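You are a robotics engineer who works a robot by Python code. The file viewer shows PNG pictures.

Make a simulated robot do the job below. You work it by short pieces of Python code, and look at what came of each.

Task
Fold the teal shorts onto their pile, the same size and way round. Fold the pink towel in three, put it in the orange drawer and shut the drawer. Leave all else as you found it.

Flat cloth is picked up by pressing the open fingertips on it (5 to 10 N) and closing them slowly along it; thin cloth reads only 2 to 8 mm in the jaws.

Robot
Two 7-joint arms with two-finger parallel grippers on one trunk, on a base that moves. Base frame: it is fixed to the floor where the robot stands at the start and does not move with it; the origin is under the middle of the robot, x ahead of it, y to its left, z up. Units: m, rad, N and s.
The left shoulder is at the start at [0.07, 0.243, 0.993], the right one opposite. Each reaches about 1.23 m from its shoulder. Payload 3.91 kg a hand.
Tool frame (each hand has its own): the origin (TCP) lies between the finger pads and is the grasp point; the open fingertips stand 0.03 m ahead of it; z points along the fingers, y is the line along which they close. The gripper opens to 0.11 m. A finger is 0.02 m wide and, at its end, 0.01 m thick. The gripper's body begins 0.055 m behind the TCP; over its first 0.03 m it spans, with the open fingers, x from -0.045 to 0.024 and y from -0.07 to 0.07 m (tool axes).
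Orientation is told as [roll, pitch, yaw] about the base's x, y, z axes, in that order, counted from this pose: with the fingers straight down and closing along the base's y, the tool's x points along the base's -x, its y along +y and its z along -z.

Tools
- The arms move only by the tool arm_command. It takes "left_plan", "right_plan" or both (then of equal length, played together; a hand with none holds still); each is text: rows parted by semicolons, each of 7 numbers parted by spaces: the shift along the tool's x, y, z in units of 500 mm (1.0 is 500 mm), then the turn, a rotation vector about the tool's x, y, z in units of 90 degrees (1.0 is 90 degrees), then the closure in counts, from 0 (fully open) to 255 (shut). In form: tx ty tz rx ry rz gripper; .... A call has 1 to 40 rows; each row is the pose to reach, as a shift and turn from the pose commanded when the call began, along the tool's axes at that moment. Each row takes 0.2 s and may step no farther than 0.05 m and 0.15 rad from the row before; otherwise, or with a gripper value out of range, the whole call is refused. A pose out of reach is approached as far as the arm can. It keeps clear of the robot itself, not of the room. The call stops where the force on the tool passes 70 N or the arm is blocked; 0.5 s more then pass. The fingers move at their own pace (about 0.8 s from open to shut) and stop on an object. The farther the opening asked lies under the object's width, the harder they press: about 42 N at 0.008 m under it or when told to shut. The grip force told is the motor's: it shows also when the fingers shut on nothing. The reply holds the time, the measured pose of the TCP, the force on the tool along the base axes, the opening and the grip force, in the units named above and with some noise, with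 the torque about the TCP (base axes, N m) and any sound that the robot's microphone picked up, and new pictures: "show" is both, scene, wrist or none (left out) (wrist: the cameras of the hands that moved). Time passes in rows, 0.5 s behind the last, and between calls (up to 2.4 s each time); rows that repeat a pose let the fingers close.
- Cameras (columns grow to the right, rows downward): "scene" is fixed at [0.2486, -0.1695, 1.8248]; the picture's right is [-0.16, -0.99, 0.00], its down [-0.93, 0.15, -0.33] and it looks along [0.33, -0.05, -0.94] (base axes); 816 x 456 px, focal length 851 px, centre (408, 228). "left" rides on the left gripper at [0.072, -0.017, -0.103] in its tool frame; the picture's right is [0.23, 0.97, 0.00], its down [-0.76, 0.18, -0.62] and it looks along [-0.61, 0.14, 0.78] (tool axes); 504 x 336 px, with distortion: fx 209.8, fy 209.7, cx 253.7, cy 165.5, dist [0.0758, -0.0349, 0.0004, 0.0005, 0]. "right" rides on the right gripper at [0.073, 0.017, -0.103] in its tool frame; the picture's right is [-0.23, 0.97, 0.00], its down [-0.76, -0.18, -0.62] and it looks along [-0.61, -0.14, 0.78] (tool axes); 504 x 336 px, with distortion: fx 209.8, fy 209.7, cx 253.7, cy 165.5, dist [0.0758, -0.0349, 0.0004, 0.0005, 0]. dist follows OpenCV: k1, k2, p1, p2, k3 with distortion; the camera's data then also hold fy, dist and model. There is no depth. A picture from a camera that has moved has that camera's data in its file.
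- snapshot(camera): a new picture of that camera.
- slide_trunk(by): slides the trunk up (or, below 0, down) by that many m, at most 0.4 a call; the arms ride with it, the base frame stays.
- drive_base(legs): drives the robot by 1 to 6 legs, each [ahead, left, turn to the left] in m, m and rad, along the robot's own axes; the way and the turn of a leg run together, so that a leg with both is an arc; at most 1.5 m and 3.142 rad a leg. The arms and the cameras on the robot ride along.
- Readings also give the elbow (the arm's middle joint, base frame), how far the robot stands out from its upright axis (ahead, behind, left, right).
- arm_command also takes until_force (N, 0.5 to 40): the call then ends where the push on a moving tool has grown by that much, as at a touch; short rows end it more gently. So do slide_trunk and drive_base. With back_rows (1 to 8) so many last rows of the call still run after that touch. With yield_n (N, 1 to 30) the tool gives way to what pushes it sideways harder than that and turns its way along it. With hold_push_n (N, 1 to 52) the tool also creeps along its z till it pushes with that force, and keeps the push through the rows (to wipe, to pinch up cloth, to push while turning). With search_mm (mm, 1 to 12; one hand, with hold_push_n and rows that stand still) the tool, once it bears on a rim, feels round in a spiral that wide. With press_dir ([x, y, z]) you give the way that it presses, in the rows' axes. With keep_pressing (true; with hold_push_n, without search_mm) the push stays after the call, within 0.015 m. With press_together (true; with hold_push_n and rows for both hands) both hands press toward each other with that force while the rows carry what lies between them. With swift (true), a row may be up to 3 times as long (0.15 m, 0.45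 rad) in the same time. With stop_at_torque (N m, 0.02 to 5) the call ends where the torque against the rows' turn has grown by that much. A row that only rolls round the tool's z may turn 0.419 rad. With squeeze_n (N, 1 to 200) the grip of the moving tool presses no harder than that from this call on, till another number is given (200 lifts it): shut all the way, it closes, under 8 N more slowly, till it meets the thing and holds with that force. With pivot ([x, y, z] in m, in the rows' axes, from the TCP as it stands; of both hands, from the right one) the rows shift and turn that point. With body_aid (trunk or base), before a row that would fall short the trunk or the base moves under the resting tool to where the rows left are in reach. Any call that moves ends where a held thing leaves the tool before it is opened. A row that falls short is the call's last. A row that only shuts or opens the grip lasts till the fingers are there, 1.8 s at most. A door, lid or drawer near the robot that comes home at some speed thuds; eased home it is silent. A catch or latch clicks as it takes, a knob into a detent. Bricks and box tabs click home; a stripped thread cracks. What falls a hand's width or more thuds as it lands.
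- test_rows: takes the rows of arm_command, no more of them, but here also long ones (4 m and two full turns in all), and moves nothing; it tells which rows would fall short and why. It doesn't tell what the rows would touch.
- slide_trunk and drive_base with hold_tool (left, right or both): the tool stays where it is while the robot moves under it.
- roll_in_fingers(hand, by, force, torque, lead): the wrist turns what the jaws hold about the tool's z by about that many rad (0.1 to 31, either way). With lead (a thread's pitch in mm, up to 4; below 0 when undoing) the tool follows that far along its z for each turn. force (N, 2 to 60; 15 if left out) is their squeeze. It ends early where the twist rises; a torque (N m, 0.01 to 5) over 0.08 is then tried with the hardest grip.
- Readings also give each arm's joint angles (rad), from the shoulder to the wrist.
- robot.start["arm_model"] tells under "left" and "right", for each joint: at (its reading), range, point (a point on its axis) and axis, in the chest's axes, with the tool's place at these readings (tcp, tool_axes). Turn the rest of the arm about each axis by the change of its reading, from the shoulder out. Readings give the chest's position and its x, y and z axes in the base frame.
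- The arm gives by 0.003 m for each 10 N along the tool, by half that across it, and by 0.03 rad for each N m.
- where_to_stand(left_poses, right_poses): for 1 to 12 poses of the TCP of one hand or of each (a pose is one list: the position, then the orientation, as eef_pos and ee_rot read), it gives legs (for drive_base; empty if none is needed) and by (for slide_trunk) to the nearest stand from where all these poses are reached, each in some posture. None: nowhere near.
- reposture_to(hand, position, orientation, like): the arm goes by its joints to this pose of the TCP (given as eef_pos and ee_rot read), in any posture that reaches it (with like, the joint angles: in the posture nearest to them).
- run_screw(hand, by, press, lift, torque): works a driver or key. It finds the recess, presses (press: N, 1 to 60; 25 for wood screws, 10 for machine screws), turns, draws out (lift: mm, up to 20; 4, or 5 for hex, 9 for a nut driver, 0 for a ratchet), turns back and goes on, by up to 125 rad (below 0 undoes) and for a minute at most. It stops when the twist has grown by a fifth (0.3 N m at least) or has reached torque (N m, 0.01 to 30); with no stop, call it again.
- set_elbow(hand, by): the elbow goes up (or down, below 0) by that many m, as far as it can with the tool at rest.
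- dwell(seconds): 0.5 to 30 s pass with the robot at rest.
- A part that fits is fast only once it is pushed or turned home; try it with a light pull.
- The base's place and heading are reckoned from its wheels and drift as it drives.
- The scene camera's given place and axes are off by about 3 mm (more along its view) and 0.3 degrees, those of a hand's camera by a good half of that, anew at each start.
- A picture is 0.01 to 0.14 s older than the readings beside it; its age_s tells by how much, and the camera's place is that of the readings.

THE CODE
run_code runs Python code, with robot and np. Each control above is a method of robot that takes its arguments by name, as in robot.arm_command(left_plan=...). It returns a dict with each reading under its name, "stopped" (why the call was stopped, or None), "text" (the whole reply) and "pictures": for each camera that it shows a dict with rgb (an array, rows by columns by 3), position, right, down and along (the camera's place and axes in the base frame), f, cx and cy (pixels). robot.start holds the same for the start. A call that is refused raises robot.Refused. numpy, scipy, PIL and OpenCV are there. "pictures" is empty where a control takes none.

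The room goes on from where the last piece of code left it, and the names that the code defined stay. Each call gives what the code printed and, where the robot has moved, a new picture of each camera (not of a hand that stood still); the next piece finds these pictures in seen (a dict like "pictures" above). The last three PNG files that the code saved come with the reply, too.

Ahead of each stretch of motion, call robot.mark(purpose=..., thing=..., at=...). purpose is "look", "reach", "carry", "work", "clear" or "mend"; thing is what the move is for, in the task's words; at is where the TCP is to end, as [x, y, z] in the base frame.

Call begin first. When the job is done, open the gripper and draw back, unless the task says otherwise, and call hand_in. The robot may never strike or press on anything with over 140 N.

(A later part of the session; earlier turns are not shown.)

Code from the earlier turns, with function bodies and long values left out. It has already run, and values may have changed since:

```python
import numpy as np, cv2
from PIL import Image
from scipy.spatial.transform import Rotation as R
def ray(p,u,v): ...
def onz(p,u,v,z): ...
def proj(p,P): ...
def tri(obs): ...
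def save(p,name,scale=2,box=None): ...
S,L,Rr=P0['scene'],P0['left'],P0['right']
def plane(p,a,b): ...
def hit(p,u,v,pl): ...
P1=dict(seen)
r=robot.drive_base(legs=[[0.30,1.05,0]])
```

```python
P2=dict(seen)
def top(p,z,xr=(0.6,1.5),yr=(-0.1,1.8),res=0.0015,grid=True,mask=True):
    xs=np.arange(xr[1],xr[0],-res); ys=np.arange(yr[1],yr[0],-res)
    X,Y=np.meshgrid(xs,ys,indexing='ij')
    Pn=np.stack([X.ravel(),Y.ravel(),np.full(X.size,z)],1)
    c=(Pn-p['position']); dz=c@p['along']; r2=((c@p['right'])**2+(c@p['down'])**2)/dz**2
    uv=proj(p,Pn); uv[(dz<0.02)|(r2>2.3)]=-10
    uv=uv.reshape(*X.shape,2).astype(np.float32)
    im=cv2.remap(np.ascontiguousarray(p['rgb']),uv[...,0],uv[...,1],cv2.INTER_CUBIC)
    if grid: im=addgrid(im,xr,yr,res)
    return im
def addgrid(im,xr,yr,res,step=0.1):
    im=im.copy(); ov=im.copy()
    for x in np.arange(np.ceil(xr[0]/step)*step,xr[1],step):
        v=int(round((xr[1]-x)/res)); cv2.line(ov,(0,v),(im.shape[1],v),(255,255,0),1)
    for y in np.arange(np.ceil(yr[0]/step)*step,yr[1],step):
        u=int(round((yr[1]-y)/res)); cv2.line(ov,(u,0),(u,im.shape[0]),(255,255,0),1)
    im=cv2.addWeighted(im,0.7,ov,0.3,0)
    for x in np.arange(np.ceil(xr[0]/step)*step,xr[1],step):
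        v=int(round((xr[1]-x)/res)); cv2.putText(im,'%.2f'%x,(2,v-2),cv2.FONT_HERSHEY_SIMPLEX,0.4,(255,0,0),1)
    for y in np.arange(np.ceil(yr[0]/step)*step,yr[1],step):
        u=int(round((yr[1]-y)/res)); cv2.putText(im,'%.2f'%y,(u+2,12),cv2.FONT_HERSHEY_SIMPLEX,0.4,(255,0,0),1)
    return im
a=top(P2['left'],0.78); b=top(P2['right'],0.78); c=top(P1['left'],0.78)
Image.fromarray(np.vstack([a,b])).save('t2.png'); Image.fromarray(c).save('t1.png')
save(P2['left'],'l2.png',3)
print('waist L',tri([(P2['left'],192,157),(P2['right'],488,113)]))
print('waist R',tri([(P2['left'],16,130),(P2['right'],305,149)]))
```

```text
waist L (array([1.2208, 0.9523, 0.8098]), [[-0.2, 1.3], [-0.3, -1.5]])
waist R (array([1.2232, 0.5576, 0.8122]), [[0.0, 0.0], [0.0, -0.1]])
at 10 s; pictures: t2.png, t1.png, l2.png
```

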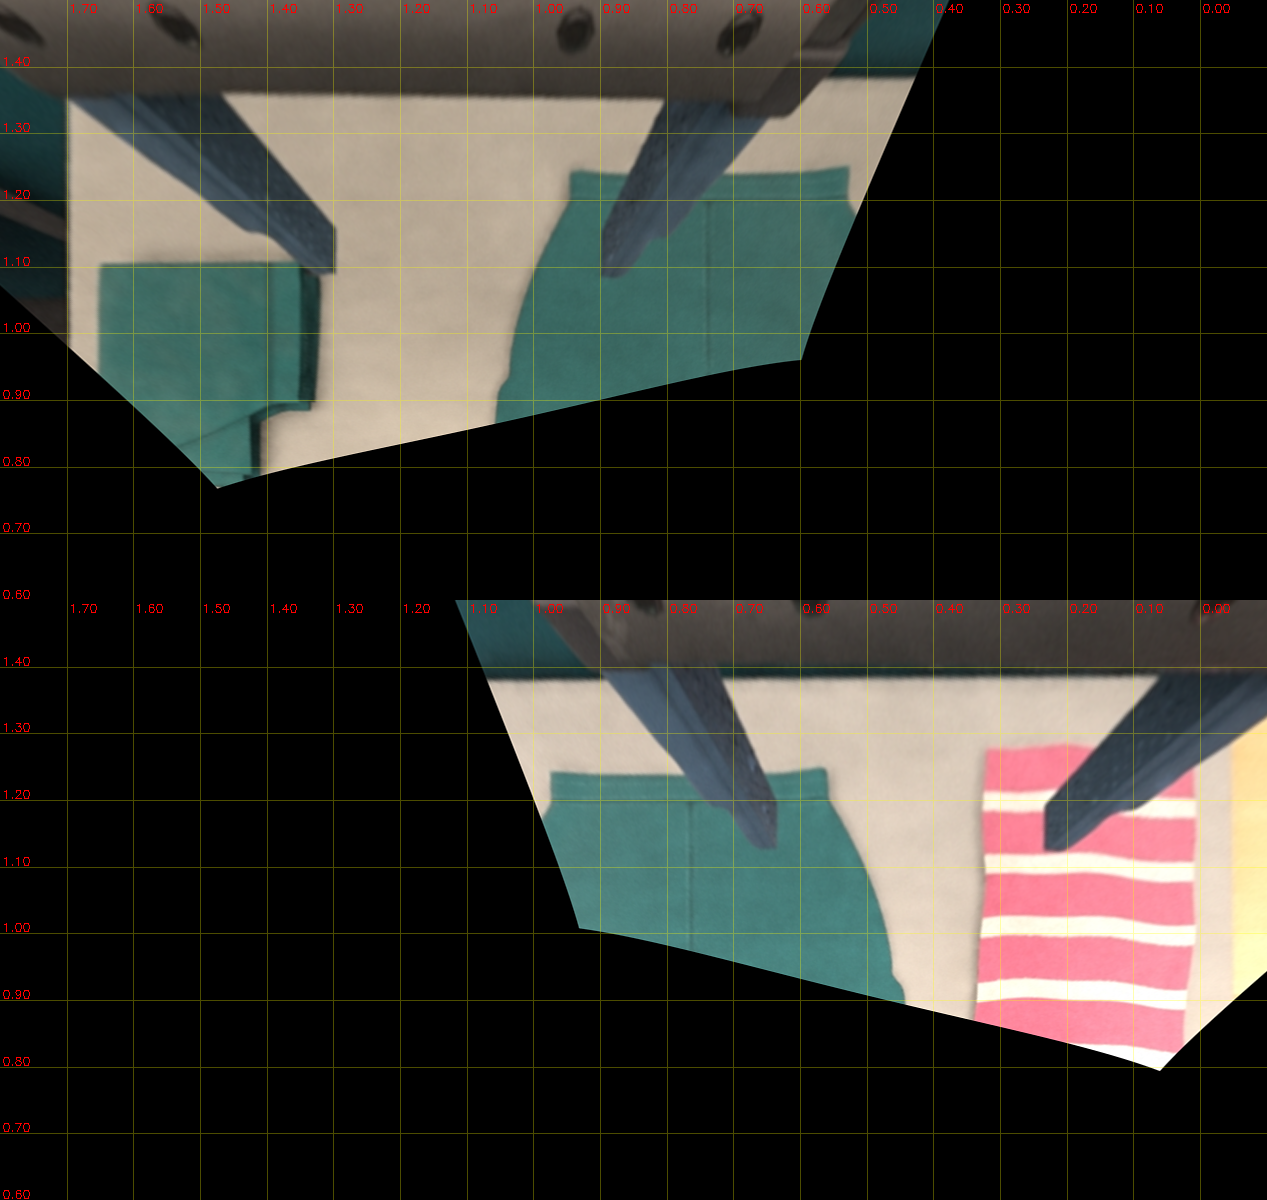

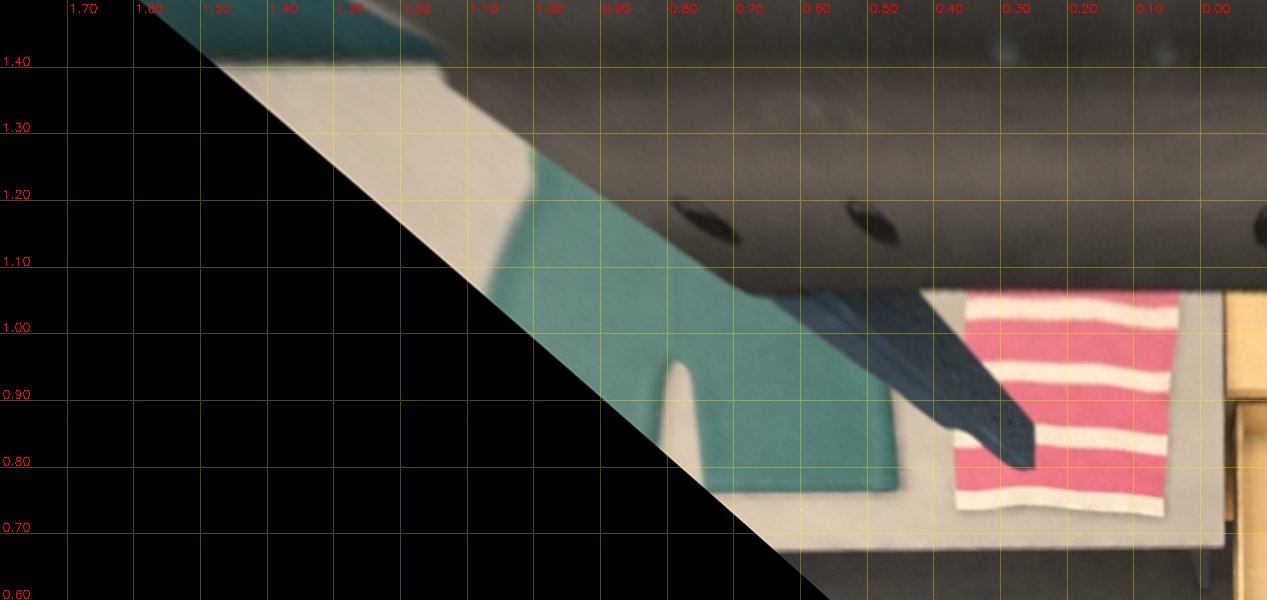

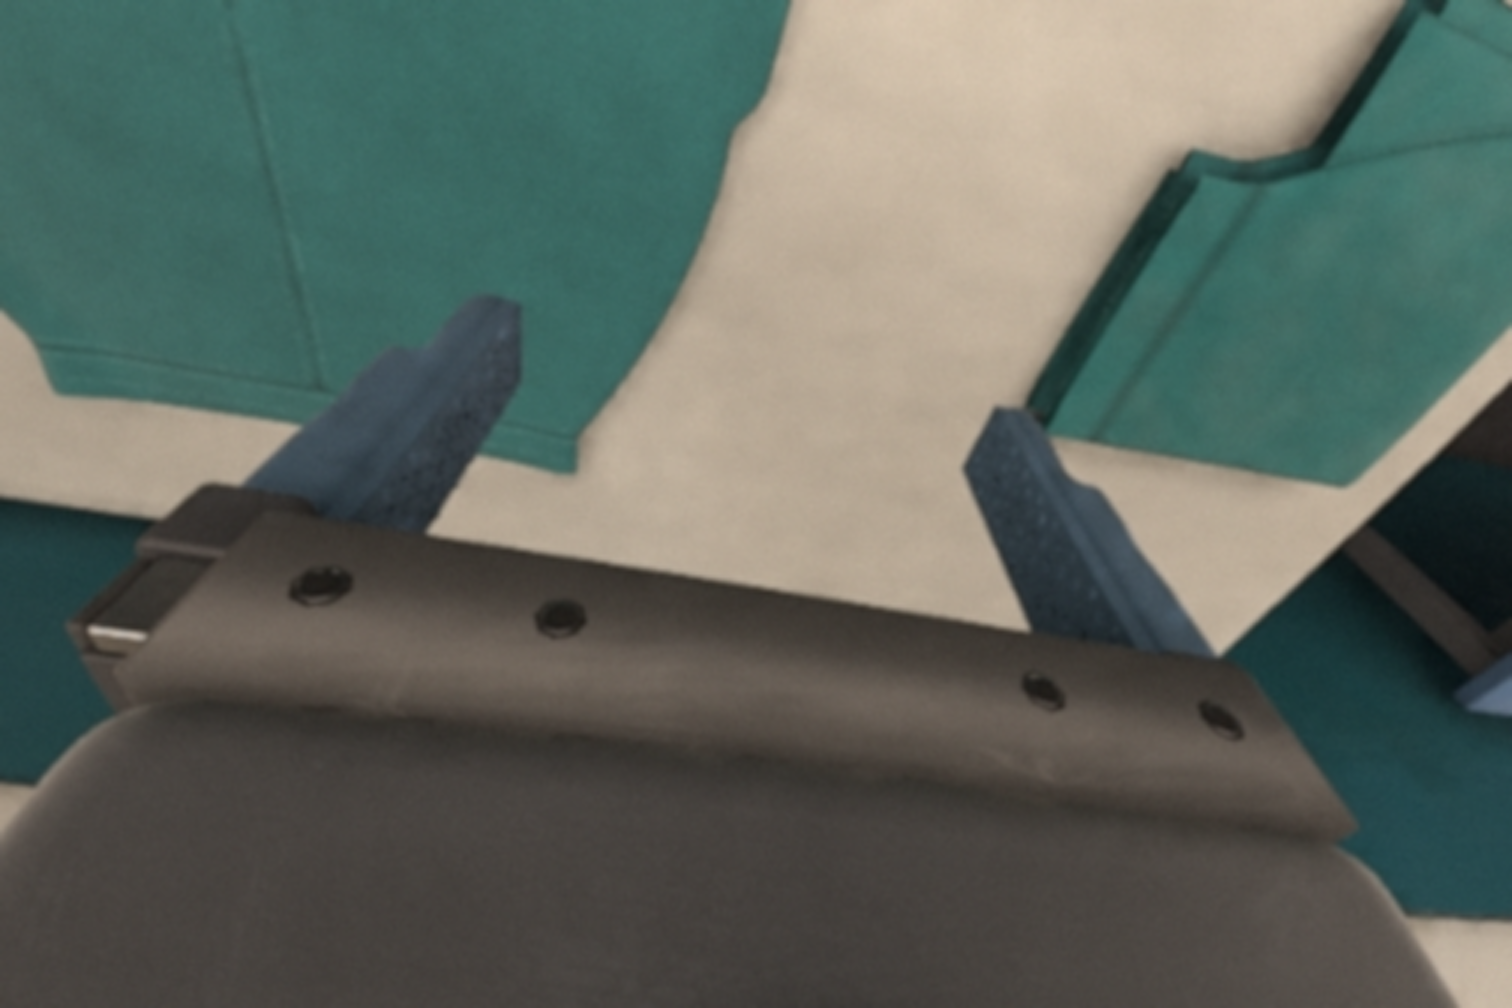

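```python
from scipy.spatial.transform import Slerp
R0=np.diag([-1.,1.,-1.])
def Rm(rpy): return R.from_euler('xyz',rpy).as_matrix()@R0
def rpy_of(M): return R.from_matrix(M@R0.T).as_euler('xyz')
ST={'r':r}; GR={'left':0,'right':0}
def cur(h):
    r=ST['r']; return np.array(r[h+'_eef_pos'],float),Rm(r[h+'_ee_rot'])
def cnt(w): return int(round(np.clip(255*(1-w/0.11),0,255)))
def rows_txt(h,poses,base=None):
    p0,M0=base if base is not None else cur(h); out=[]
    for p,M,g in poses:
        t=M0.T@(np.array(p)-p0)/0.5; rv=R.from_matrix(M0.T@M).as_rotvec()/(np.pi/2)
        out.append(' '.join('%.5f'%x for x in (*t,*rv))+' %d'%int(round(g)))
    return '; '.join(out)
def ease(n,k=0.25):
    # trapezoid speed profile, n steps
    t=(np.arange(n)+0.5)/n; v=np.minimum(1,np.minimum(t,1-t)/k*0.75+0.25) if k>0 else np.ones(n)
    return np.cumsum(v)/v.sum()
def path(h,wps,n=None,step=0.042,rstep=0.125,k=0.25,smooth=True,start=None):
    """wps: list of (pos, rpy or matrix or None, grip or None). returns n poses along a smooth path"""
    from scipy.interpolate import PchipInterpolator
    p0,M0=start[:2] if start is not None else cur(h); P=[p0];Ms=[M0];G=[start[2] if start is not None else GR[h]]
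    for p,o,g in wps:
        P.append(np.array(p,float) if p is not None else P[-1])
        Ms.append(Ms[-1] if o is None else (np.array(o) if np.ndim(o)==2 else Rm(o))); G.append(G[-1] if g is None else g)
    d=[max(np.linalg.norm(P[i+1]-P[i])/step,R.from_matrix(Ms[i].T@Ms[i+1]).magnitude()/rstep,1e-3) for i in range(len(P)-1)]
    s=np.r_[0,np.cumsum(d)]; tot=s[-1]; s=s/tot
    if n is None: n=max(1,int(np.ceil(tot*(1.25 if k>0 else 1))))
    u=np.clip(ease(n,k),0,1)
    P=np.array(P)
    pos=PchipInterpolator(s,P)(u) if smooth and len(P)>2 else np.stack([np.interp(u,s,P[:,i]) for i in range(3)],1)
    Mi=Slerp(s,R.from_matrix(np.array(Ms)))(u).as_matrix(); gi=np.interp(u,s,G)
    return [(pos[i],Mi[i],gi[i]) for i in range(n)]
def both(wl,wr,**kw):
    n=kw.pop('n',None) or max(len(path('left',wl,**kw)),len(path('right',wr,**kw)))
    return path('left',wl,n=n,**kw),path('right',wr,n=n,**kw)
def brief(r):
    print('t',r['time'],'stopped',r['stopped'])
    for h in ('left','right'):
        print(' ',h,r[h+'_eef_pos'],r[h+'_ee_rot'],'F',r[h+'_contact_force'],'T',r[h+'_ft_torque'],'w',r[h+'_width'],'gf',r[h+'_finger_force'],'elb',r[h+'_elbow'])
    known=('time','left_','right_','trunk travel','robot x','stands out','chest ')
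    for l in r['text'].split('\n'):
        if not l.startswith(known): print('  >',l)
def run(l=None,r=None,**kw):
    a={}
    if l: a['left_plan']=rows_txt('left',l)
    if r: a['right_plan']=rows_txt('right',r)
    res=robot.arm_command(**a,**kw); ST['r']=res
    if l: GR['left']=l[-1][2]
    if r: GR['right']=r[-1][2]
    brief(res); return res
def test(l=None,r=None):
    a={}
    if l: a['left_plan']=rows_txt('left',l)
    if r: a['right_plan']=rows_txt('right',r)
    res=robot.test_rows(**a); print(res['text']); return res
l,rr=both([((0.84,1.42,1.15),(0,0.2,0),0)],[((0.84,0.72,1.24),(0,0.2,0),0)])
print(len(l)); _=test(l,rr)
```

```text
12
every row is in reach
at 10 s; pictures: scene
```

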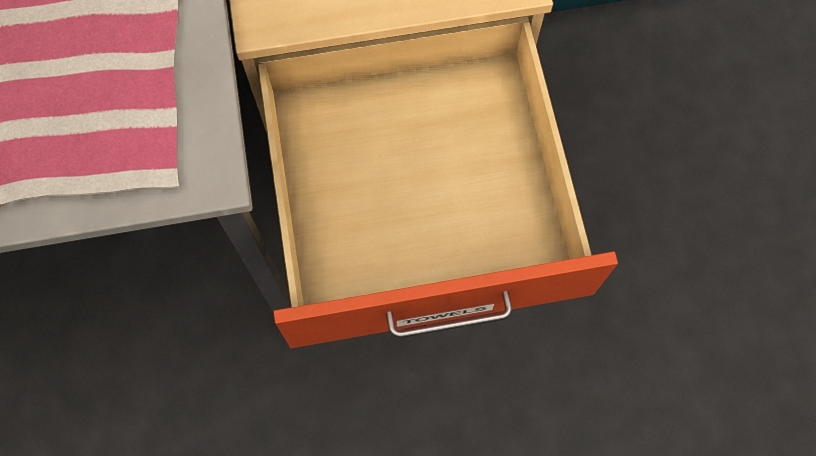

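```python
robot.mark(purpose="look", thing="teal shorts and their pile", at=[0.84,1.42,1.15])
res=run(l,rr)
def snap(c):
    return robot.snapshot(camera=c)['pictures'][c]
def avg(c,n=4):
    ps=[snap(c) for _ in range(n)]
    p=dict(ps[-1]); p['rgb']=np.mean([q['rgb'].astype(float) for q in ps],0).round().astype(np.uint8)
    for k in ('position','right','down','along'): p[k]=np.mean([q[k] for q in ps],0)
    return p
P3={c:avg(c) for c in ('left','right')}
save(P3['left'],'l3.png',3); save(P3['right'],'r3.png',3)
```

```text
t 13.6 stopped None
  left [0.839, 1.42, 1.1509] [0.0, 0.197, -0.002] F [0.4, 0.2, -0.2] T [-0.03, 0.06, 0.0] w 0.1099 gf 0.1 elb [0.549, 1.806, 1.316]
  right [0.8387, 0.7213, 1.2419] [0.0, 0.197, 0.004] F [0.3, -0.2, -0.1] T [0.04, 0.05, -0.01] w 0.1099 gf 0.0 elb [0.59, 0.323, 1.308]
  > left joints allow a turn about the tool's z of: [3.84, -1.92]
  > right joints allow a turn about the tool's z of: [5.061, -0.873]
at 14 s; pictures: scene, right, left, l3.png, r3.png
```

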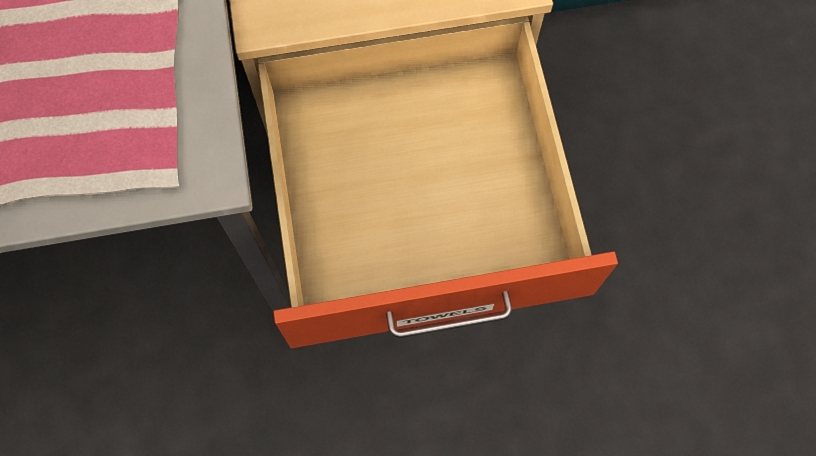

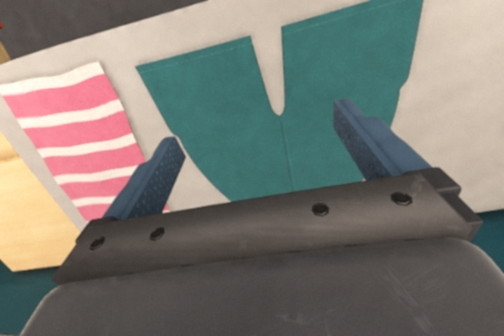

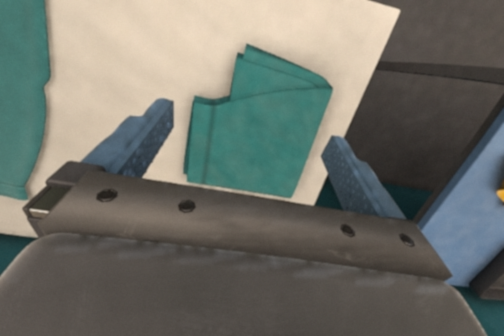

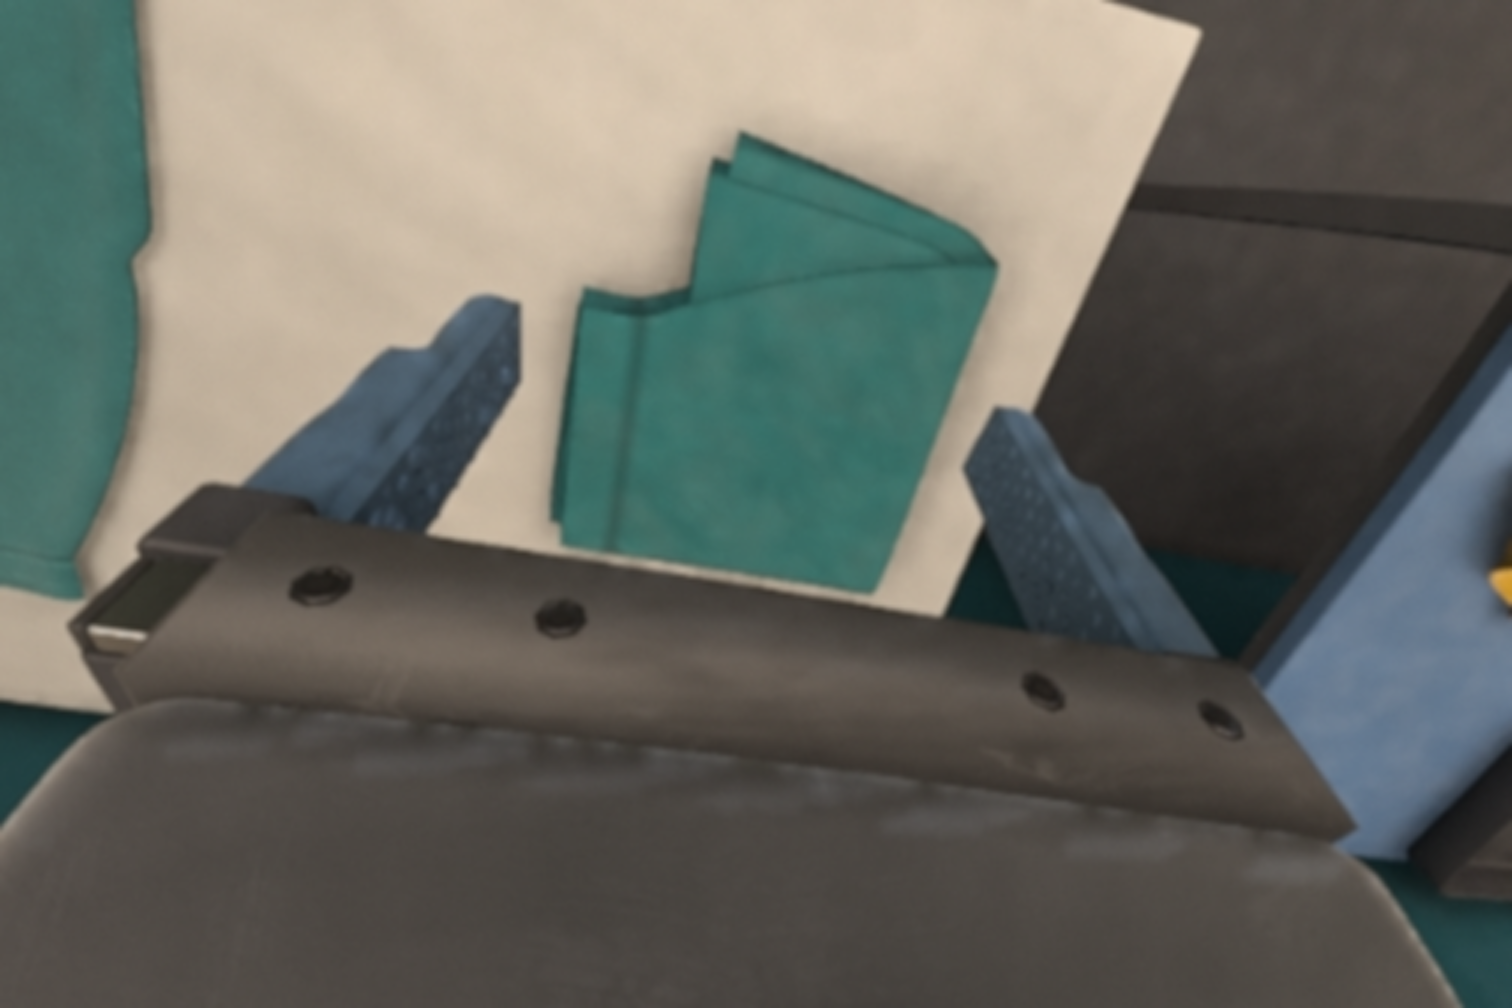

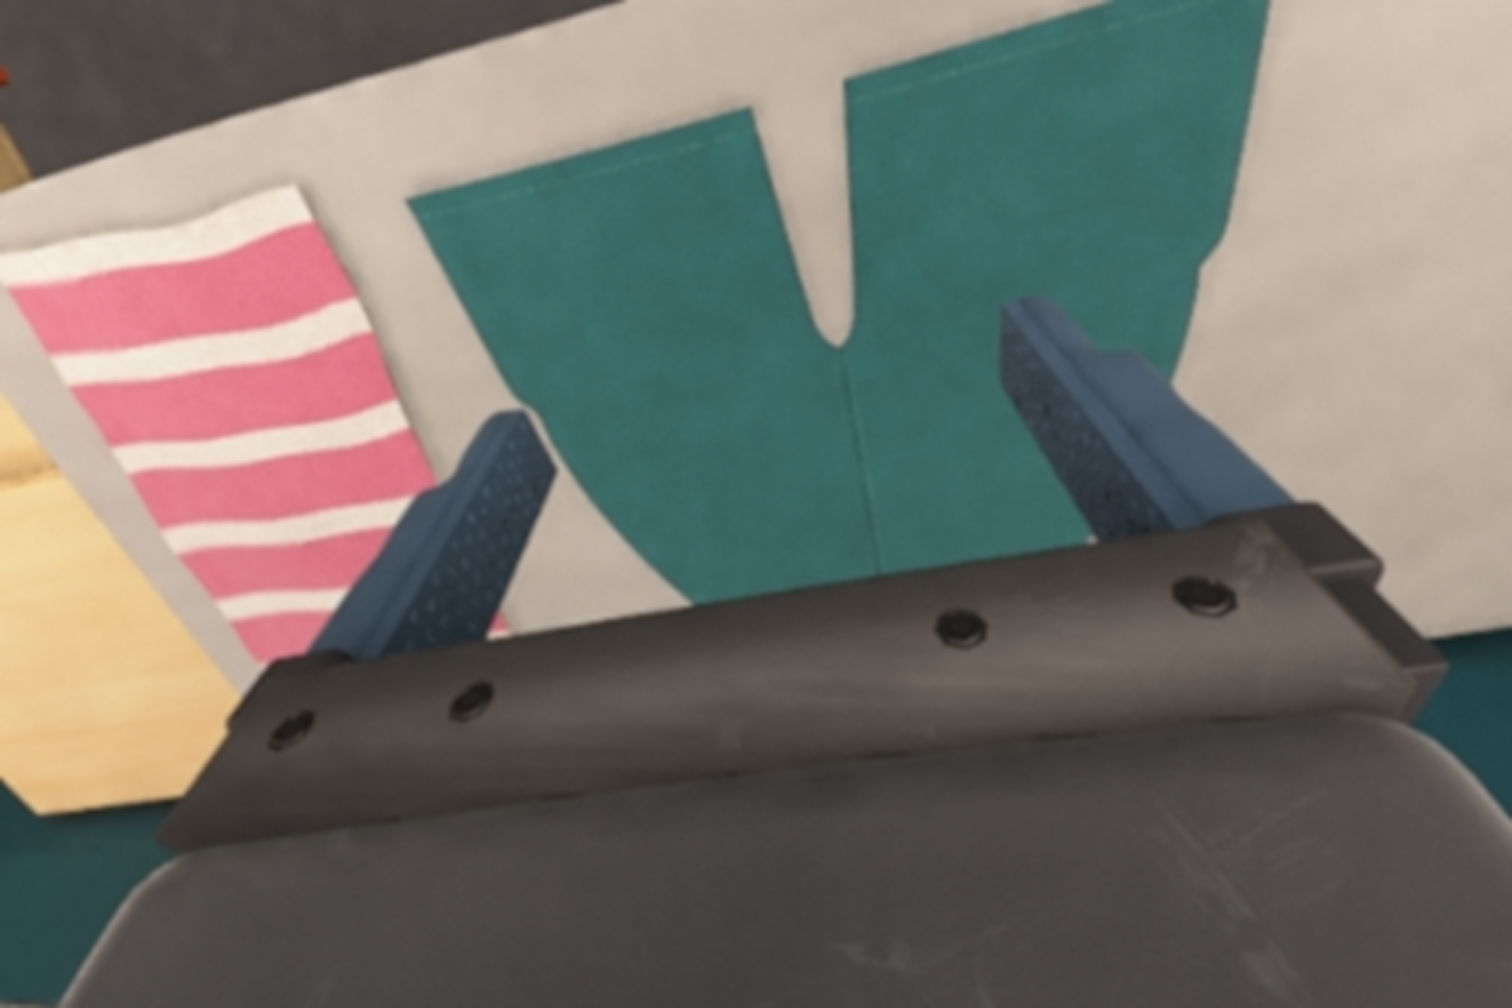

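```python
L2,R2,L3,R3=P2['left'],P2['right'],P3['left'],P3['right']
def T(name,*obs):
    X,e=tri([(p,u/3-1/3,v/3-1/3) for p,u,v in obs]); print(name,X,e); return X
T('pile far-left top',(L2,1347,487),(L3,875,594))
T('pile waistline far',(L2,1095,441),(L3,609,552))
T('pile waist near top',(L2,1197,181),(L3,582,311))
T('pile waist near bottom',(L2,1192,150),(L3,585,288))
T('pile waistline near',(L2,1260,184),(L3,643,316))
T('shorts waist L',(L2,576,473),(L3,82,599),(R2,1465,340))
T('shorts notch L',(L2,738,128),(L3,133,262),(R3,1200,266))
T('shorts notch L2',(L2,760,105),(L3,150,235),(R3,1224,236))
a=top(L3,0.835,(0.72,1.18),(1.22,1.72),0.0006); Image.fromarray(a).save('pile.png')
b=top(R3,0.805,(0.62,1.32),(0.0,1.2),0.001); Image.fromarray(b).save('shorts.png')
save(L3,'pz.png',7,(170,30,350,210))
```

```text
pile far-left top [1.0796 1.5893 0.8275] [[-0.0, -0.0], [0.0, 0.0]]
pile waistline far [1.0802 1.3625 0.829 ] [[0.0, -0.1], [-0.0, 0.1]]
pile waist near top [0.8964 1.3231 0.8228] [[0.2, -0.5], [0.0, 0.4]]
pile waist near bottom [0.8839 1.3205 0.8052] [[-0.0, 0.0], [-0.0, -0.0]]
pile waistline near [0.8907 1.363  0.8213] [[0.1, -0.3], [0.0, 0.2]]
shorts waist L [1.2207 0.9522 0.8089] [[0.2, 0.7], [-0.6, 1.0], [-0.7, -1.8]]
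shorts notch L [0.9321 1.0386 0.8009] [[-0.9, 0.3], [0.4, -0.7], [0.6, 0.1]]
shorts notch L2 [0.9142 1.0515 0.8018] [[0.5, -1.4], [-0.1, 0.3], [-0.3, 0.8]]
at 14 s; pictures: pile.png, shorts.png, pz.png
```

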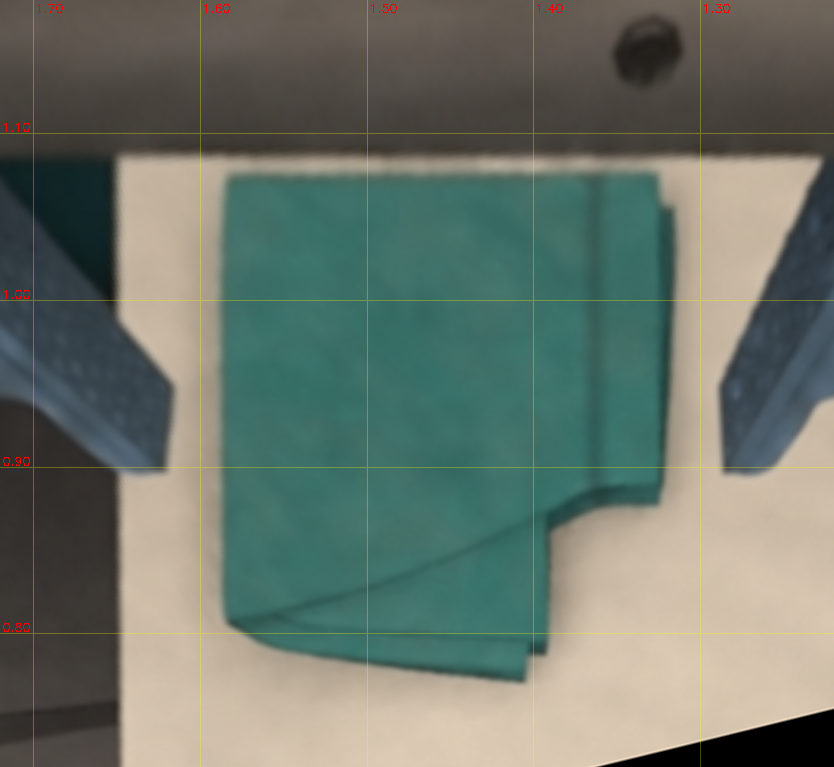

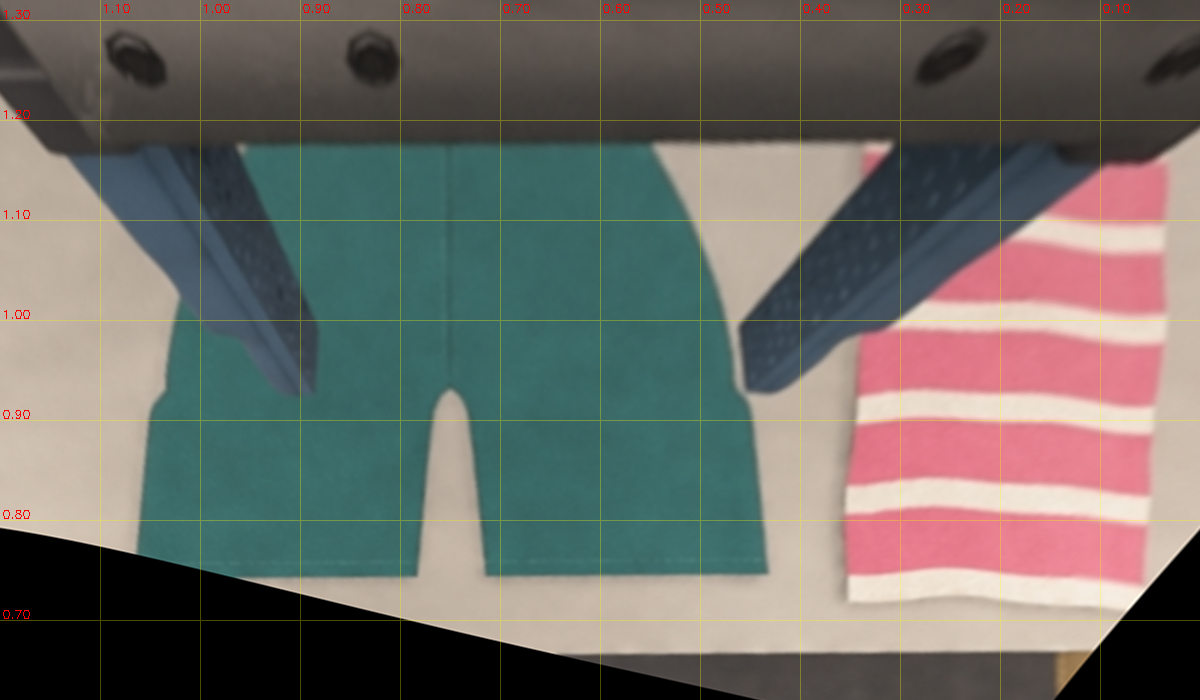

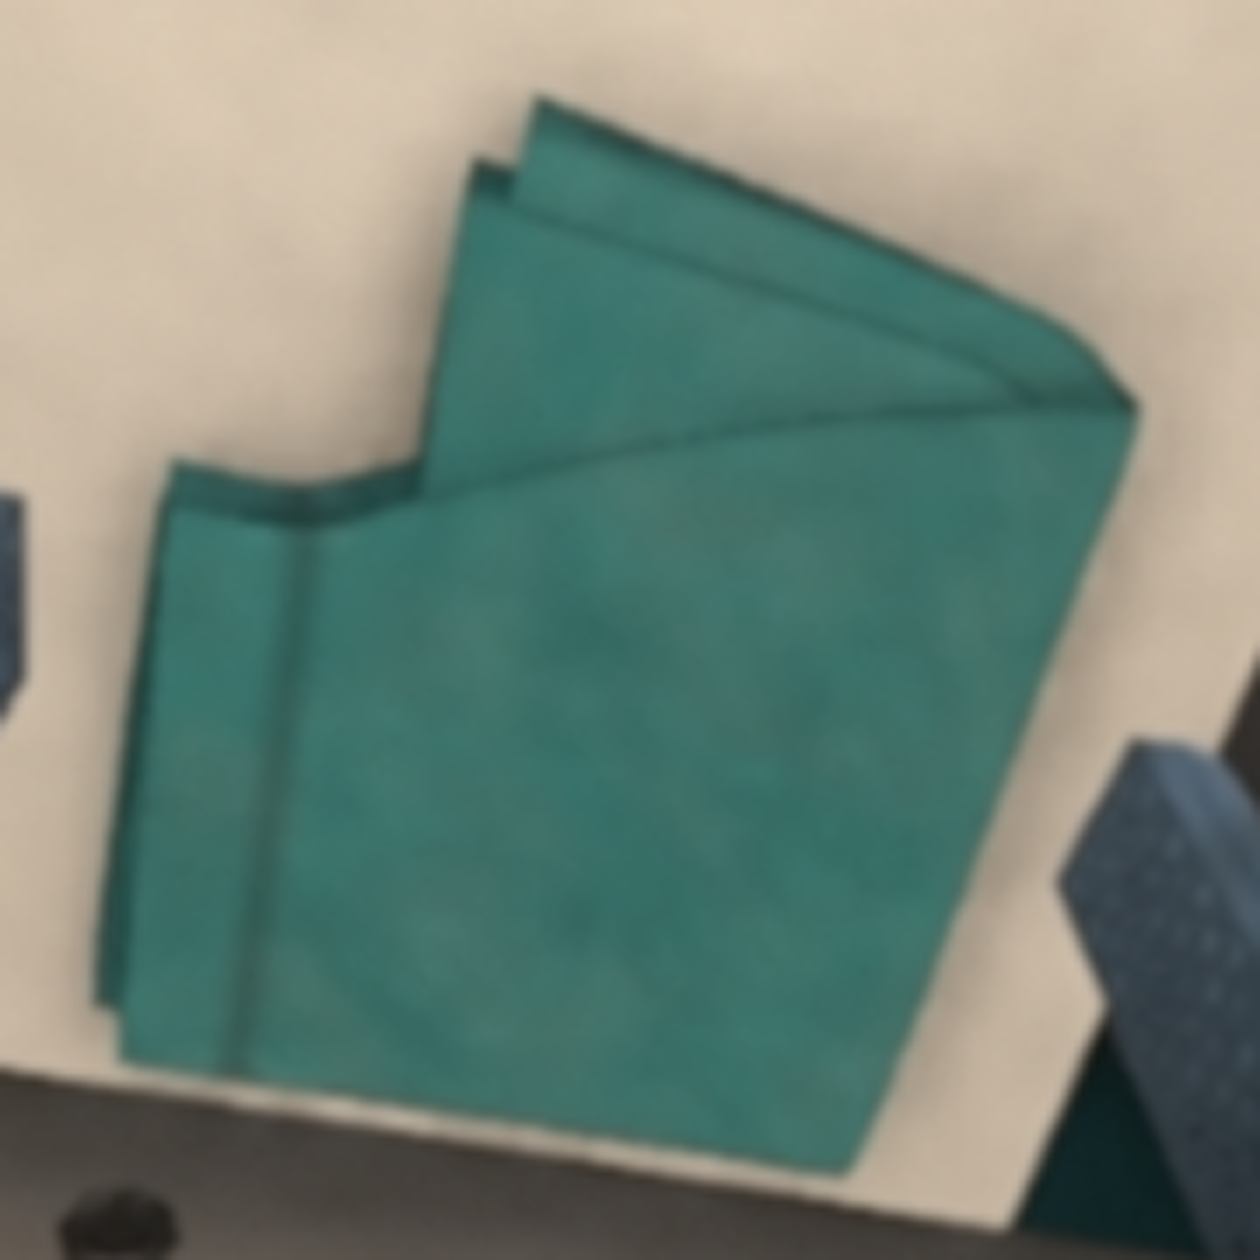

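```python
AM=robot.start['arm_model']
def fk(h,q,full=False):
    m=AM[h]; Rr_=np.eye(3); t=np.zeros(3); pts=[]; axs=[]
    for i in range(7):
        a=np.array(m['axis'][i]); a=a/np.linalg.norm(a); p=np.array(m['point'][i])
        pts.append(Rr_@p+t); axs.append(Rr_@a)
        Ri=R.from_rotvec(a*(q[i]-m['at'][i])).as_matrix()
        t=Rr_@(p-Ri@p)+t; Rr_=Rr_@Ri
    tcp=Rr_@np.array(m['tcp'])+t; M=Rr_@np.array(m['tool_axes']).T
    return (tcp,M,np.array(pts),np.array(axs)) if full else (tcp,M)
def chest(bx,by,hd,z):
    C=R.from_euler('z',hd).as_matrix()@R.from_euler('y',0.009).as_matrix()
    return np.array([bx,by,z])+C@np.array([0.012,0,0]),C
def ik(h,q0,p,M,ch,it=40):
    c,C=ch; pl=C.T@(np.array(p)-c); Ml=C.T@M; q=np.array(q0,float); rg=np.array(AM[h]['range']); mid=rg.mean(1); half=(rg[:,1]-rg[:,0])/2
    for k in range(it):
        t,Mc,pts,axs=fk(h,q,True)
        e=np.r_[pl-t,0.3*R.from_matrix(Ml@Mc.T).as_rotvec()]
        J=np.vstack([np.cross(axs,t-pts).T,0.3*axs.T]); Ji=J.T@np.linalg.inv(J@J.T+1e-4*np.eye(6))
        g=-((q-mid)/half)**7*0.15
        dq=Ji@e+((np.eye(7)-Ji@J)@g if k<it-3 else 0); n=np.abs(dq).max()
        if n>0.3: dq*=0.3/n
        q=np.clip(q+dq,rg[:,0],rg[:,1])
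        if n<2e-3: break
    t,Mc,pts,axs=fk(h,q,True)
    err=np.linalg.norm(pl-t)+0.3*R.from_matrix(Ml@Mc.T).magnitude()
    return q,err,np.min(np.minimum(q-rg[:,0],rg[:,1]-q)),np.vstack([pts,t])@C.T+c
def segd(a,b,c,d):
    s=np.linspace(0,1,9)[:,None]; A=a+(b-a)*s; B=c+(d-c)*s
    return np.min(np.linalg.norm(A[:,None]-B[None],axis=2))
def sim(seqL,seqR,ch,verbose=False,q0=None):
    q={h:np.array(ST['r'][h+'_joint angles']) for h in ('left','right')} if q0 is None else dict(q0)
    we=0;wm=9;wd=9
    for a,b in zip(seqL,seqR):
        o={}
        for h,x in (('left',a),('right',b)):
            q[h],e,m,pts=ik(h,q[h],x[0],x[1],ch); we=max(we,e); wm=min(wm,m); o[h]=pts
        sg=lambda P:[(P[1],P[3]),(P[3],P[5]),(P[5],P[7])]
        d=min(segd(*s1,*s2) for s1 in sg(o['left']) for s2 in sg(o['right'])); wd=min(wd,d)
        if verbose: print(q['left'].round(2),o['left'][3].round(2),q['right'].round(2),o['right'][3].round(2),round(d,2))
    return round(we,3),round(wm,2),round(wd,2),q
ZT=0.80
def ori(yaw,lean_dir=(0,1),lean=0):
    # hand upright with this yaw, then the wrist leaned toward lean_dir by lean
    ax=np.array([-lean_dir[1],lean_dir[0],0.]); ax/=np.linalg.norm(ax)
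    return R.from_rotvec(ax*lean).as_matrix()@Rm((0,0,yaw))
def tip2tcp(tip,M): return np.array(tip)-0.03*M[:,2]
def arc(x,rad,th,n=5):
    out=[]
    for a in np.linspace(0,np.pi,n):
        M=ori(-np.pi/2,(0,1),th*np.cos(a)); out.append((tip2tcp((x,0.75+rad*np.cos(a),ZT+0.005+0.8*rad*np.sin(a)),M),M))
    return out
far=arc(1.17,0.195,0.55); near=arc(0.80,0.30,0.55)
M=ori(-np.pi/2); pk=[(np.array([0.95,0.72,0.83]),M),(np.array([0.95,0.49,0.83]),M)]
for hd in (0,-0.3,-0.6):
  for bx,by in ((0.30,0.75),(0.33,0.9),(0.33,1.05)):
    for z in (1.34,1.2):
        print('Lfar',hd,bx,by,z,sim(far+[pk[0]],near+[pk[1]],chest(bx,by,hd,z))[:3])
for hd in (0,0.3):
  for bx,by in ((0.30,0.75),(0.33,0.6)):
    for z in (1.34,1.2):
        print('Rfar',hd,bx,by,z,sim(near+[pk[0]],far+[pk[1]],chest(bx,by,hd,z))[:3])
```

```text
Lfar 0 0.3 0.75 1.34 (np.float64(0.0), np.float64(0.04), np.float64(0.14))
Lfar 0 0.3 0.75 1.2 (np.float64(0.0), np.float64(0.08), np.float64(0.13))
Lfar 0 0.33 0.9 1.34 (np.float64(2.269), np.float64(0.0), np.float64(0.2))
Lfar 0 0.33 0.9 1.2 (np.float64(0.312), np.float64(0.0), np.float64(0.2))
Lfar 0 0.33 1.05 1.34 (np.float64(0.489), np.float64(0.0), np.float64(0.23))
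Lfar 0 0.33 1.05 1.2 (np.float64(1.717), np.float64(0.0), np.float64(0.24))
Lfar -0.3 0.3 0.75 1.34 (np.float64(0.146), np.float64(0.0), np.float64(0.2))
Lfar -0.3 0.3 0.75 1.2 (np.float64(0.159), np.float64(0.0), np.float64(0.19))
Lfar -0.3 0.33 0.9 1.34 (np.float64(0.0), np.float64(0.09), np.float64(0.23))
Lfar -0.3 0.33 0.9 1.2 (np.float64(0.0), np.float64(0.06), np.float64(0.22))
Lfar -0.3 0.33 1.05 1.34 (np.float64(0.17), np.float64(0.08), np.float64(0.23))
Lfar -0.3 0.33 1.05 1.2 (np.float64(0.973), np.float64(0.0), np.float64(0.25))
Lfar -0.6 0.3 0.75 1.34 (np.float64(0.332), np.float64(0.0), np.float64(0.23))
Lfar -0.6 0.3 0.75 1.2 (np.float64(0.375), np.float64(0.0), np.float64(0.23))
Lfar -0.6 0.33 0.9 1.34 (np.float64(0.098), np.float64(0.0), np.float64(0.22))
Lfar -0.6 0.33 0.9 1.2 (np.float64(0.139), np.float64(0.0), np.float64(0.19))
Lfar -0.6 0.33 1.05 1.34 (np.float64(0.024), np.float64(0.1), np.float64(0.23))
Lfar -0.6 0.33 1.05 1.2 (np.float64(0.0), np.float64(0.06), np.float64(0.23))
Rfar 0 0.3 0.75 1.34 (np.float64(0.0), np.float64(0.06), np.float64(0.16))
Rfar 0 0.3 0.75 1.2 (np.float64(0.0), np.float64(0.08), np.float64(0.15))
Rfar 0 0.33 0.6 1.34 (np.float64(2.187), np.float64(0.0), np.float64(0.38))
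Rfar 0 0.33 0.6 1.2 (np.float64(0.3), np.float64(0.0), np.float64(0.21))
Rfar 0.3 0.3 0.75 1.34 (np.float64(0.149), np.float64(0.0), np.float64(0.21))
Rfar 0.3 0.3 0.75 1.2 (np.float64(0.166), np.float64(0.0), np.float64(0.19))
Rfar 0.3 0.33 0.6 1.34 (np.float64(0.0), np.float64(0.08), np.float64(0.23))
Rfar 0.3 0.33 0.6 1.2 (np.float64(0.0), np.float64(0.05), np.float64(0.23))
at 14 s; pictures: none, as the robot has not moved
```

```python
def simf(*a,**k):
    o=sim(*a,**k); return tuple(float(x) for x in o[:3])
far=arc(1.16,0.195,0.5,7); near=arc(0.81,0.30,0.5,7)
for hd,bx,by in ((-0.25,0.34,0.86),(-0.3,0.34,0.88),(-0.35,0.34,0.90),(-0.4,0.34,0.93),(-0.35,0.30,0.90),(-0.35,0.37,0.90)):
    for z in (1.34,1.25):
        print(hd,bx,by,z,simf(far+[pk[0]],near+[pk[1]],chest(bx,by,hd,z)))
print(simf(far+[pk[0]],near+[pk[1]],chest(0.34,0.90,-0.35,1.34),verbose=True))
print(ST['r']['left_joint angles'],ST['r']['right_joint angles'],ST['r']['stands out'])
```

```text
-0.25 0.34 0.86 1.34 (0.0, 0.09, 0.23)
-0.25 0.34 0.86 1.25 (0.0, 0.07, 0.21)
-0.3 0.34 0.88 1.34 (0.0, 0.08, 0.23)
-0.3 0.34 0.88 1.25 (0.0, 0.06, 0.21)
-0.35 0.34 0.9 1.34 (0.0, 0.07, 0.23)
-0.35 0.34 0.9 1.25 (0.0, 0.06, 0.21)
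-0.4 0.34 0.93 1.34 (0.0, 0.08, 0.23)
-0.4 0.34 0.93 1.25 (0.0, 0.06, 0.22)
-0.35 0.3 0.9 1.34 (0.0, 0.07, 0.23)
-0.35 0.3 0.9 1.25 (0.0, 0.06, 0.22)
-0.35 0.37 0.9 1.34 (0.0, 0.07, 0.23)
-0.35 0.37 0.9 1.25 (0.0, 0.05, 0.21)
[ 1.01  1.03 -1.46  1.68  1.57 -0.82 -0.72] [0.89 1.43 1.18] [ 1.23 -0.33 -2.01  1.6  -1.86  1.76  0.13] [0.84 0.68 1.16] 0.25
[ 1.11  1.03 -1.46  1.76  1.52 -0.97 -0.57] [0.91 1.43 1.21] [ 1.51 -0.26 -1.95  1.82 -1.65  1.66  0.19] [0.87 0.63 1.29] 0.25
[ 1.25  0.89 -1.48  1.76  1.42 -1.21 -0.36] [0.96 1.36 1.22] [ 1.68  0.03 -1.89  2.1  -1.6   1.49  0.14] [0.84 0.48 1.39] 0.29
[ 1.36  0.63 -1.57  1.62  1.39 -1.46 -0.23] [1.01 1.22 1.24] [ 1.68  0.48 -1.85  2.29 -1.65  1.33 -0.12] [0.71 0.27 1.39] 0.34
[ 1.47  0.34 -1.77  1.35  1.48 -1.57 -0.19] [1.03 1.07 1.28] [ 1.47  0.92 -1.72  2.27 -1.63  1.22 -0.59] [0.52 0.14 1.3 ] 0.35
[ 1.41  0.09 -1.85  1.02  1.47 -1.66 -0.26] [1.   0.93 1.24] [ 1.23  1.1  -1.62  2.09 -1.51  1.09 -1.03] [0.41 0.12 1.25] 0.35
[ 1.3  -0.06 -1.87  0.74  1.41 -1.65 -0.35] [0.95 0.87 1.19] [ 1.01  1.08 -1.56  1.9  -1.48  0.99 -1.26] [0.4  0.13 1.19] 0.36
[ 1.19  0.57 -1.74  1.87  1.14 -1.32  0.16] [0.99 1.2  1.16] [ 1.18  0.74 -1.67  1.76 -1.93  1.27 -0.83] [0.58 0.2  1.18] 0.23
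(0.0, 0.07, 0.23)
[1.372, 1.295, -1.353, 2.248, 1.703, -1.735, 0.972] [1.351, 1.178, -1.119, 2.238, -1.307, 1.911, -2.054] [0.65, 0.27, 0.84, 0.82]
at 14 s; pictures: none, as the robot has not moved
```

```python
def drive_to(x,y,hd,**kw):
    bx,by,h0=ST['r']['robot x, y, heading']; d=hd-h0
    s=np.sinc(d/2/np.pi); a=h0+d/2
    v=np.array([[np.cos(a),np.sin(a)],[-np.sin(a),np.cos(a)]])@np.array([x-bx,y-by])/s
    res=robot.drive_base(legs=[[float(v[0]),float(v[1]),float(d)]],**kw); ST['r']=res; brief(res); print(res['robot x, y, heading']); return res
robot.mark(purpose="reach", thing="teal shorts", at=[1.18,0.94,0.83])
res=drive_to(0.32,0.89,-0.33)
Ms=ori(-np.pi/2,(0,1),0.45)
hl=tip2tcp((1.18,0.945,ZT),Ms)-0.10*Ms[:,2]; hr=tip2tcp((0.787,1.052,ZT),Ms)-0.10*Ms[:,2]
print(hl,hr)
l,rr=both([(hl,Ms,cnt(0.06))],[(hr,Ms,cnt(0.06))])
print(len(l)); _=test(l,rr)
bx,by,hd=res['robot x, y, heading']
print(simf([x[:2] for x in l[::3]]+[l[-1][:2]],[x[:2] for x in rr[::3]]+[rr[-1][:2]],chest(bx,by,hd,1.342),verbose=True))
```

```text
t 15.3 stopped None
  left [0.9527, 1.0723, 1.15] [-0.003, 0.197, -0.319] F [-0.2, 0.2, 0.3] T [-0.02, -0.04, -0.01] w 0.1099 gf 0.1 elb [0.797, 1.526, 1.316]
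  right [0.7332, 0.4086, 1.2433] [-0.004, 0.201, -0.318] F [0.3, 0.1, 0.5] T [0.0, 0.02, 0.0] w 0.1099 gf 0.0 elb [0.373, 0.103, 1.308]
[0.3161, 0.8938, -0.328]
[1.18   1.0015 0.9171] [0.787  1.1085 0.9171]
24
every row is in reach
[ 1.52  1.29 -1.54  2.23  1.71 -1.68  0.93] [0.8  1.53 1.33] [ 1.73  1.19 -1.57  2.24 -1.27  1.75 -2.06] [0.37 0.11 1.38] 0.49
[ 1.51  1.28 -1.56  2.2   1.65 -1.61  0.8 ] [0.81 1.52 1.33] [ 1.82  1.09 -1.72  2.31 -1.32  1.62 -1.82] [0.42 0.12 1.41] 0.49
[ 1.47  1.26 -1.58  2.14  1.58 -1.5   0.59] [0.82 1.52 1.32] [ 1.78  0.89 -1.77  2.38 -1.45  1.52 -1.39] [0.52 0.15 1.41] 0.49
[ 1.42  1.24 -1.59  2.07  1.52 -1.37  0.35] [0.82 1.51 1.31] [ 1.73  0.61 -1.82  2.37 -1.58  1.48 -0.91] [0.65 0.23 1.41] 0.46
[ 1.35  1.21 -1.58  1.99  1.5  -1.24  0.1 ] [0.83 1.5  1.29] [ 1.68  0.31 -1.88  2.29 -1.65  1.48 -0.5 ] [0.76 0.35 1.39] 0.4
[ 1.27  1.17 -1.53  1.89  1.51 -1.13 -0.17] [0.84 1.49 1.27] [ 1.64  0.03 -1.93  2.12 -1.66  1.51 -0.18] [0.83 0.49 1.37] 0.35
[ 1.2   1.13 -1.5   1.78  1.57 -1.04 -0.46] [0.85 1.47 1.25] [ 1.56 -0.21 -1.96  1.9  -1.64  1.57  0.04] [0.85 0.61 1.32] 0.29
[ 1.15  1.09 -1.47  1.69  1.63 -0.99 -0.69] [0.86 1.45 1.23] [ 1.43 -0.34 -1.95  1.7  -1.68  1.68  0.14] [0.84 0.69 1.26] 0.24
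[ 1.13  1.07 -1.46  1.65  1.65 -0.98 -0.77] [0.86 1.45 1.22] [ 1.38 -0.39 -1.94  1.62 -1.7   1.73  0.17] [0.83 0.72 1.24] 0.23
(0.0, 0.01, 0.23)
at 15 s; pictures: scene, right, left
```

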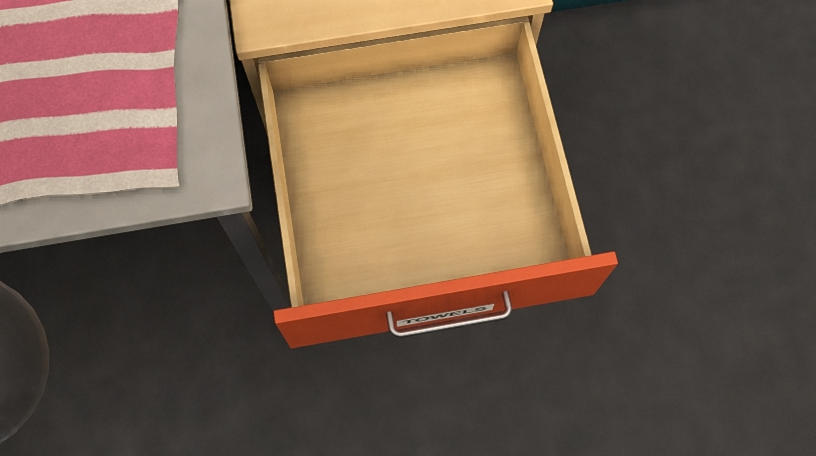

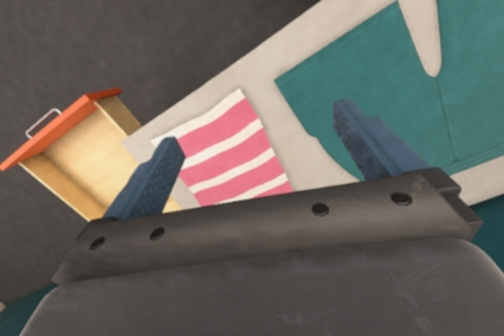

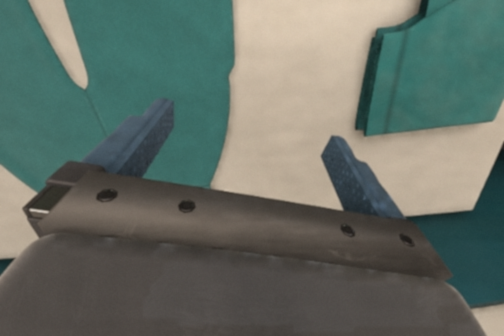

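```python
P4={c:avg(c) for c in ('left','right')}
def Z(p,u,v,z=0.803,s=1): return onz(p,u/s-(s-1)/(2*s),v/s-(s-1)/(2*s),z)
print('crotch',Z(P4['left'],85,89),Z(P4['right'],435,77),'was',Z(R3,838,348,s=3))
print('hem R',Z(P4['right'],274,80),'was',Z(R3,406,200,s=3))
Ms=ori(-np.pi/2,(0,1),0.40)
hl=tip2tcp((1.18,0.945,ZT),Ms)-0.08*Ms[:,2]; hr=tip2tcp((0.787,1.052,ZT),Ms)-0.08*Ms[:,2]
l,rr=both([(hl,Ms,cnt(0.06))],[(hr,Ms,cnt(0.06))],step=0.046)
robot.mark(purpose="reach", thing="teal shorts", at=[float(x) for x in hl])
res=run(l,rr)
P5={c:avg(c) for c in ('left','right')}
save(P5['left'],'l5.png',3); save(P5['right'],'r5.png',3)
a=top(P5['left'],0.803,(1.05,1.32),(0.75,1.05),0.0005); b=top(P5['right'],0.803,(0.65,0.92),(0.85,1.15),0.0005)
Image.fromarray(np.hstack([a,b])).save('t5.png')
print(res['left_joint angles'],res['right_joint angles'])
```

```text
crotch [0.9331 0.7541 0.803 ] [0.9324 0.7488 0.803 ] was [0.933  0.7493 0.803 ]
hem R [0.7469 0.4339 0.803 ] was [0.747  0.4318 0.803 ]
t 20.6 stopped None
  left [1.1802, 0.9841, 0.9012] [-0.003, -0.398, -1.566] F [0.6, 0.1, 0.0] T [-0.03, 0.07, -0.03] w 0.061 gf 0.1 elb [0.867, 1.434, 1.207]
  right [0.7865, 1.092, 0.9015] [0.004, -0.398, -1.571] F [0.0, -0.4, -0.2] T [0.04, -0.01, 0.01] w 0.061 gf 0.0 elb [0.824, 0.675, 1.186]
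  > left joints allow a turn about the tool's z of: [2.269, -3.665]
  > right joints allow a turn about the tool's z of: [2.967, -3.142]
[1.086, 1.038, -1.401, 1.672, 1.55, -1.025, -0.693] [1.276, -0.314, -1.892, 1.684, -1.826, 1.777, 0.175]
at 21 s; pictures: scene, right, left, l5.png, r5.png, t5.png
```

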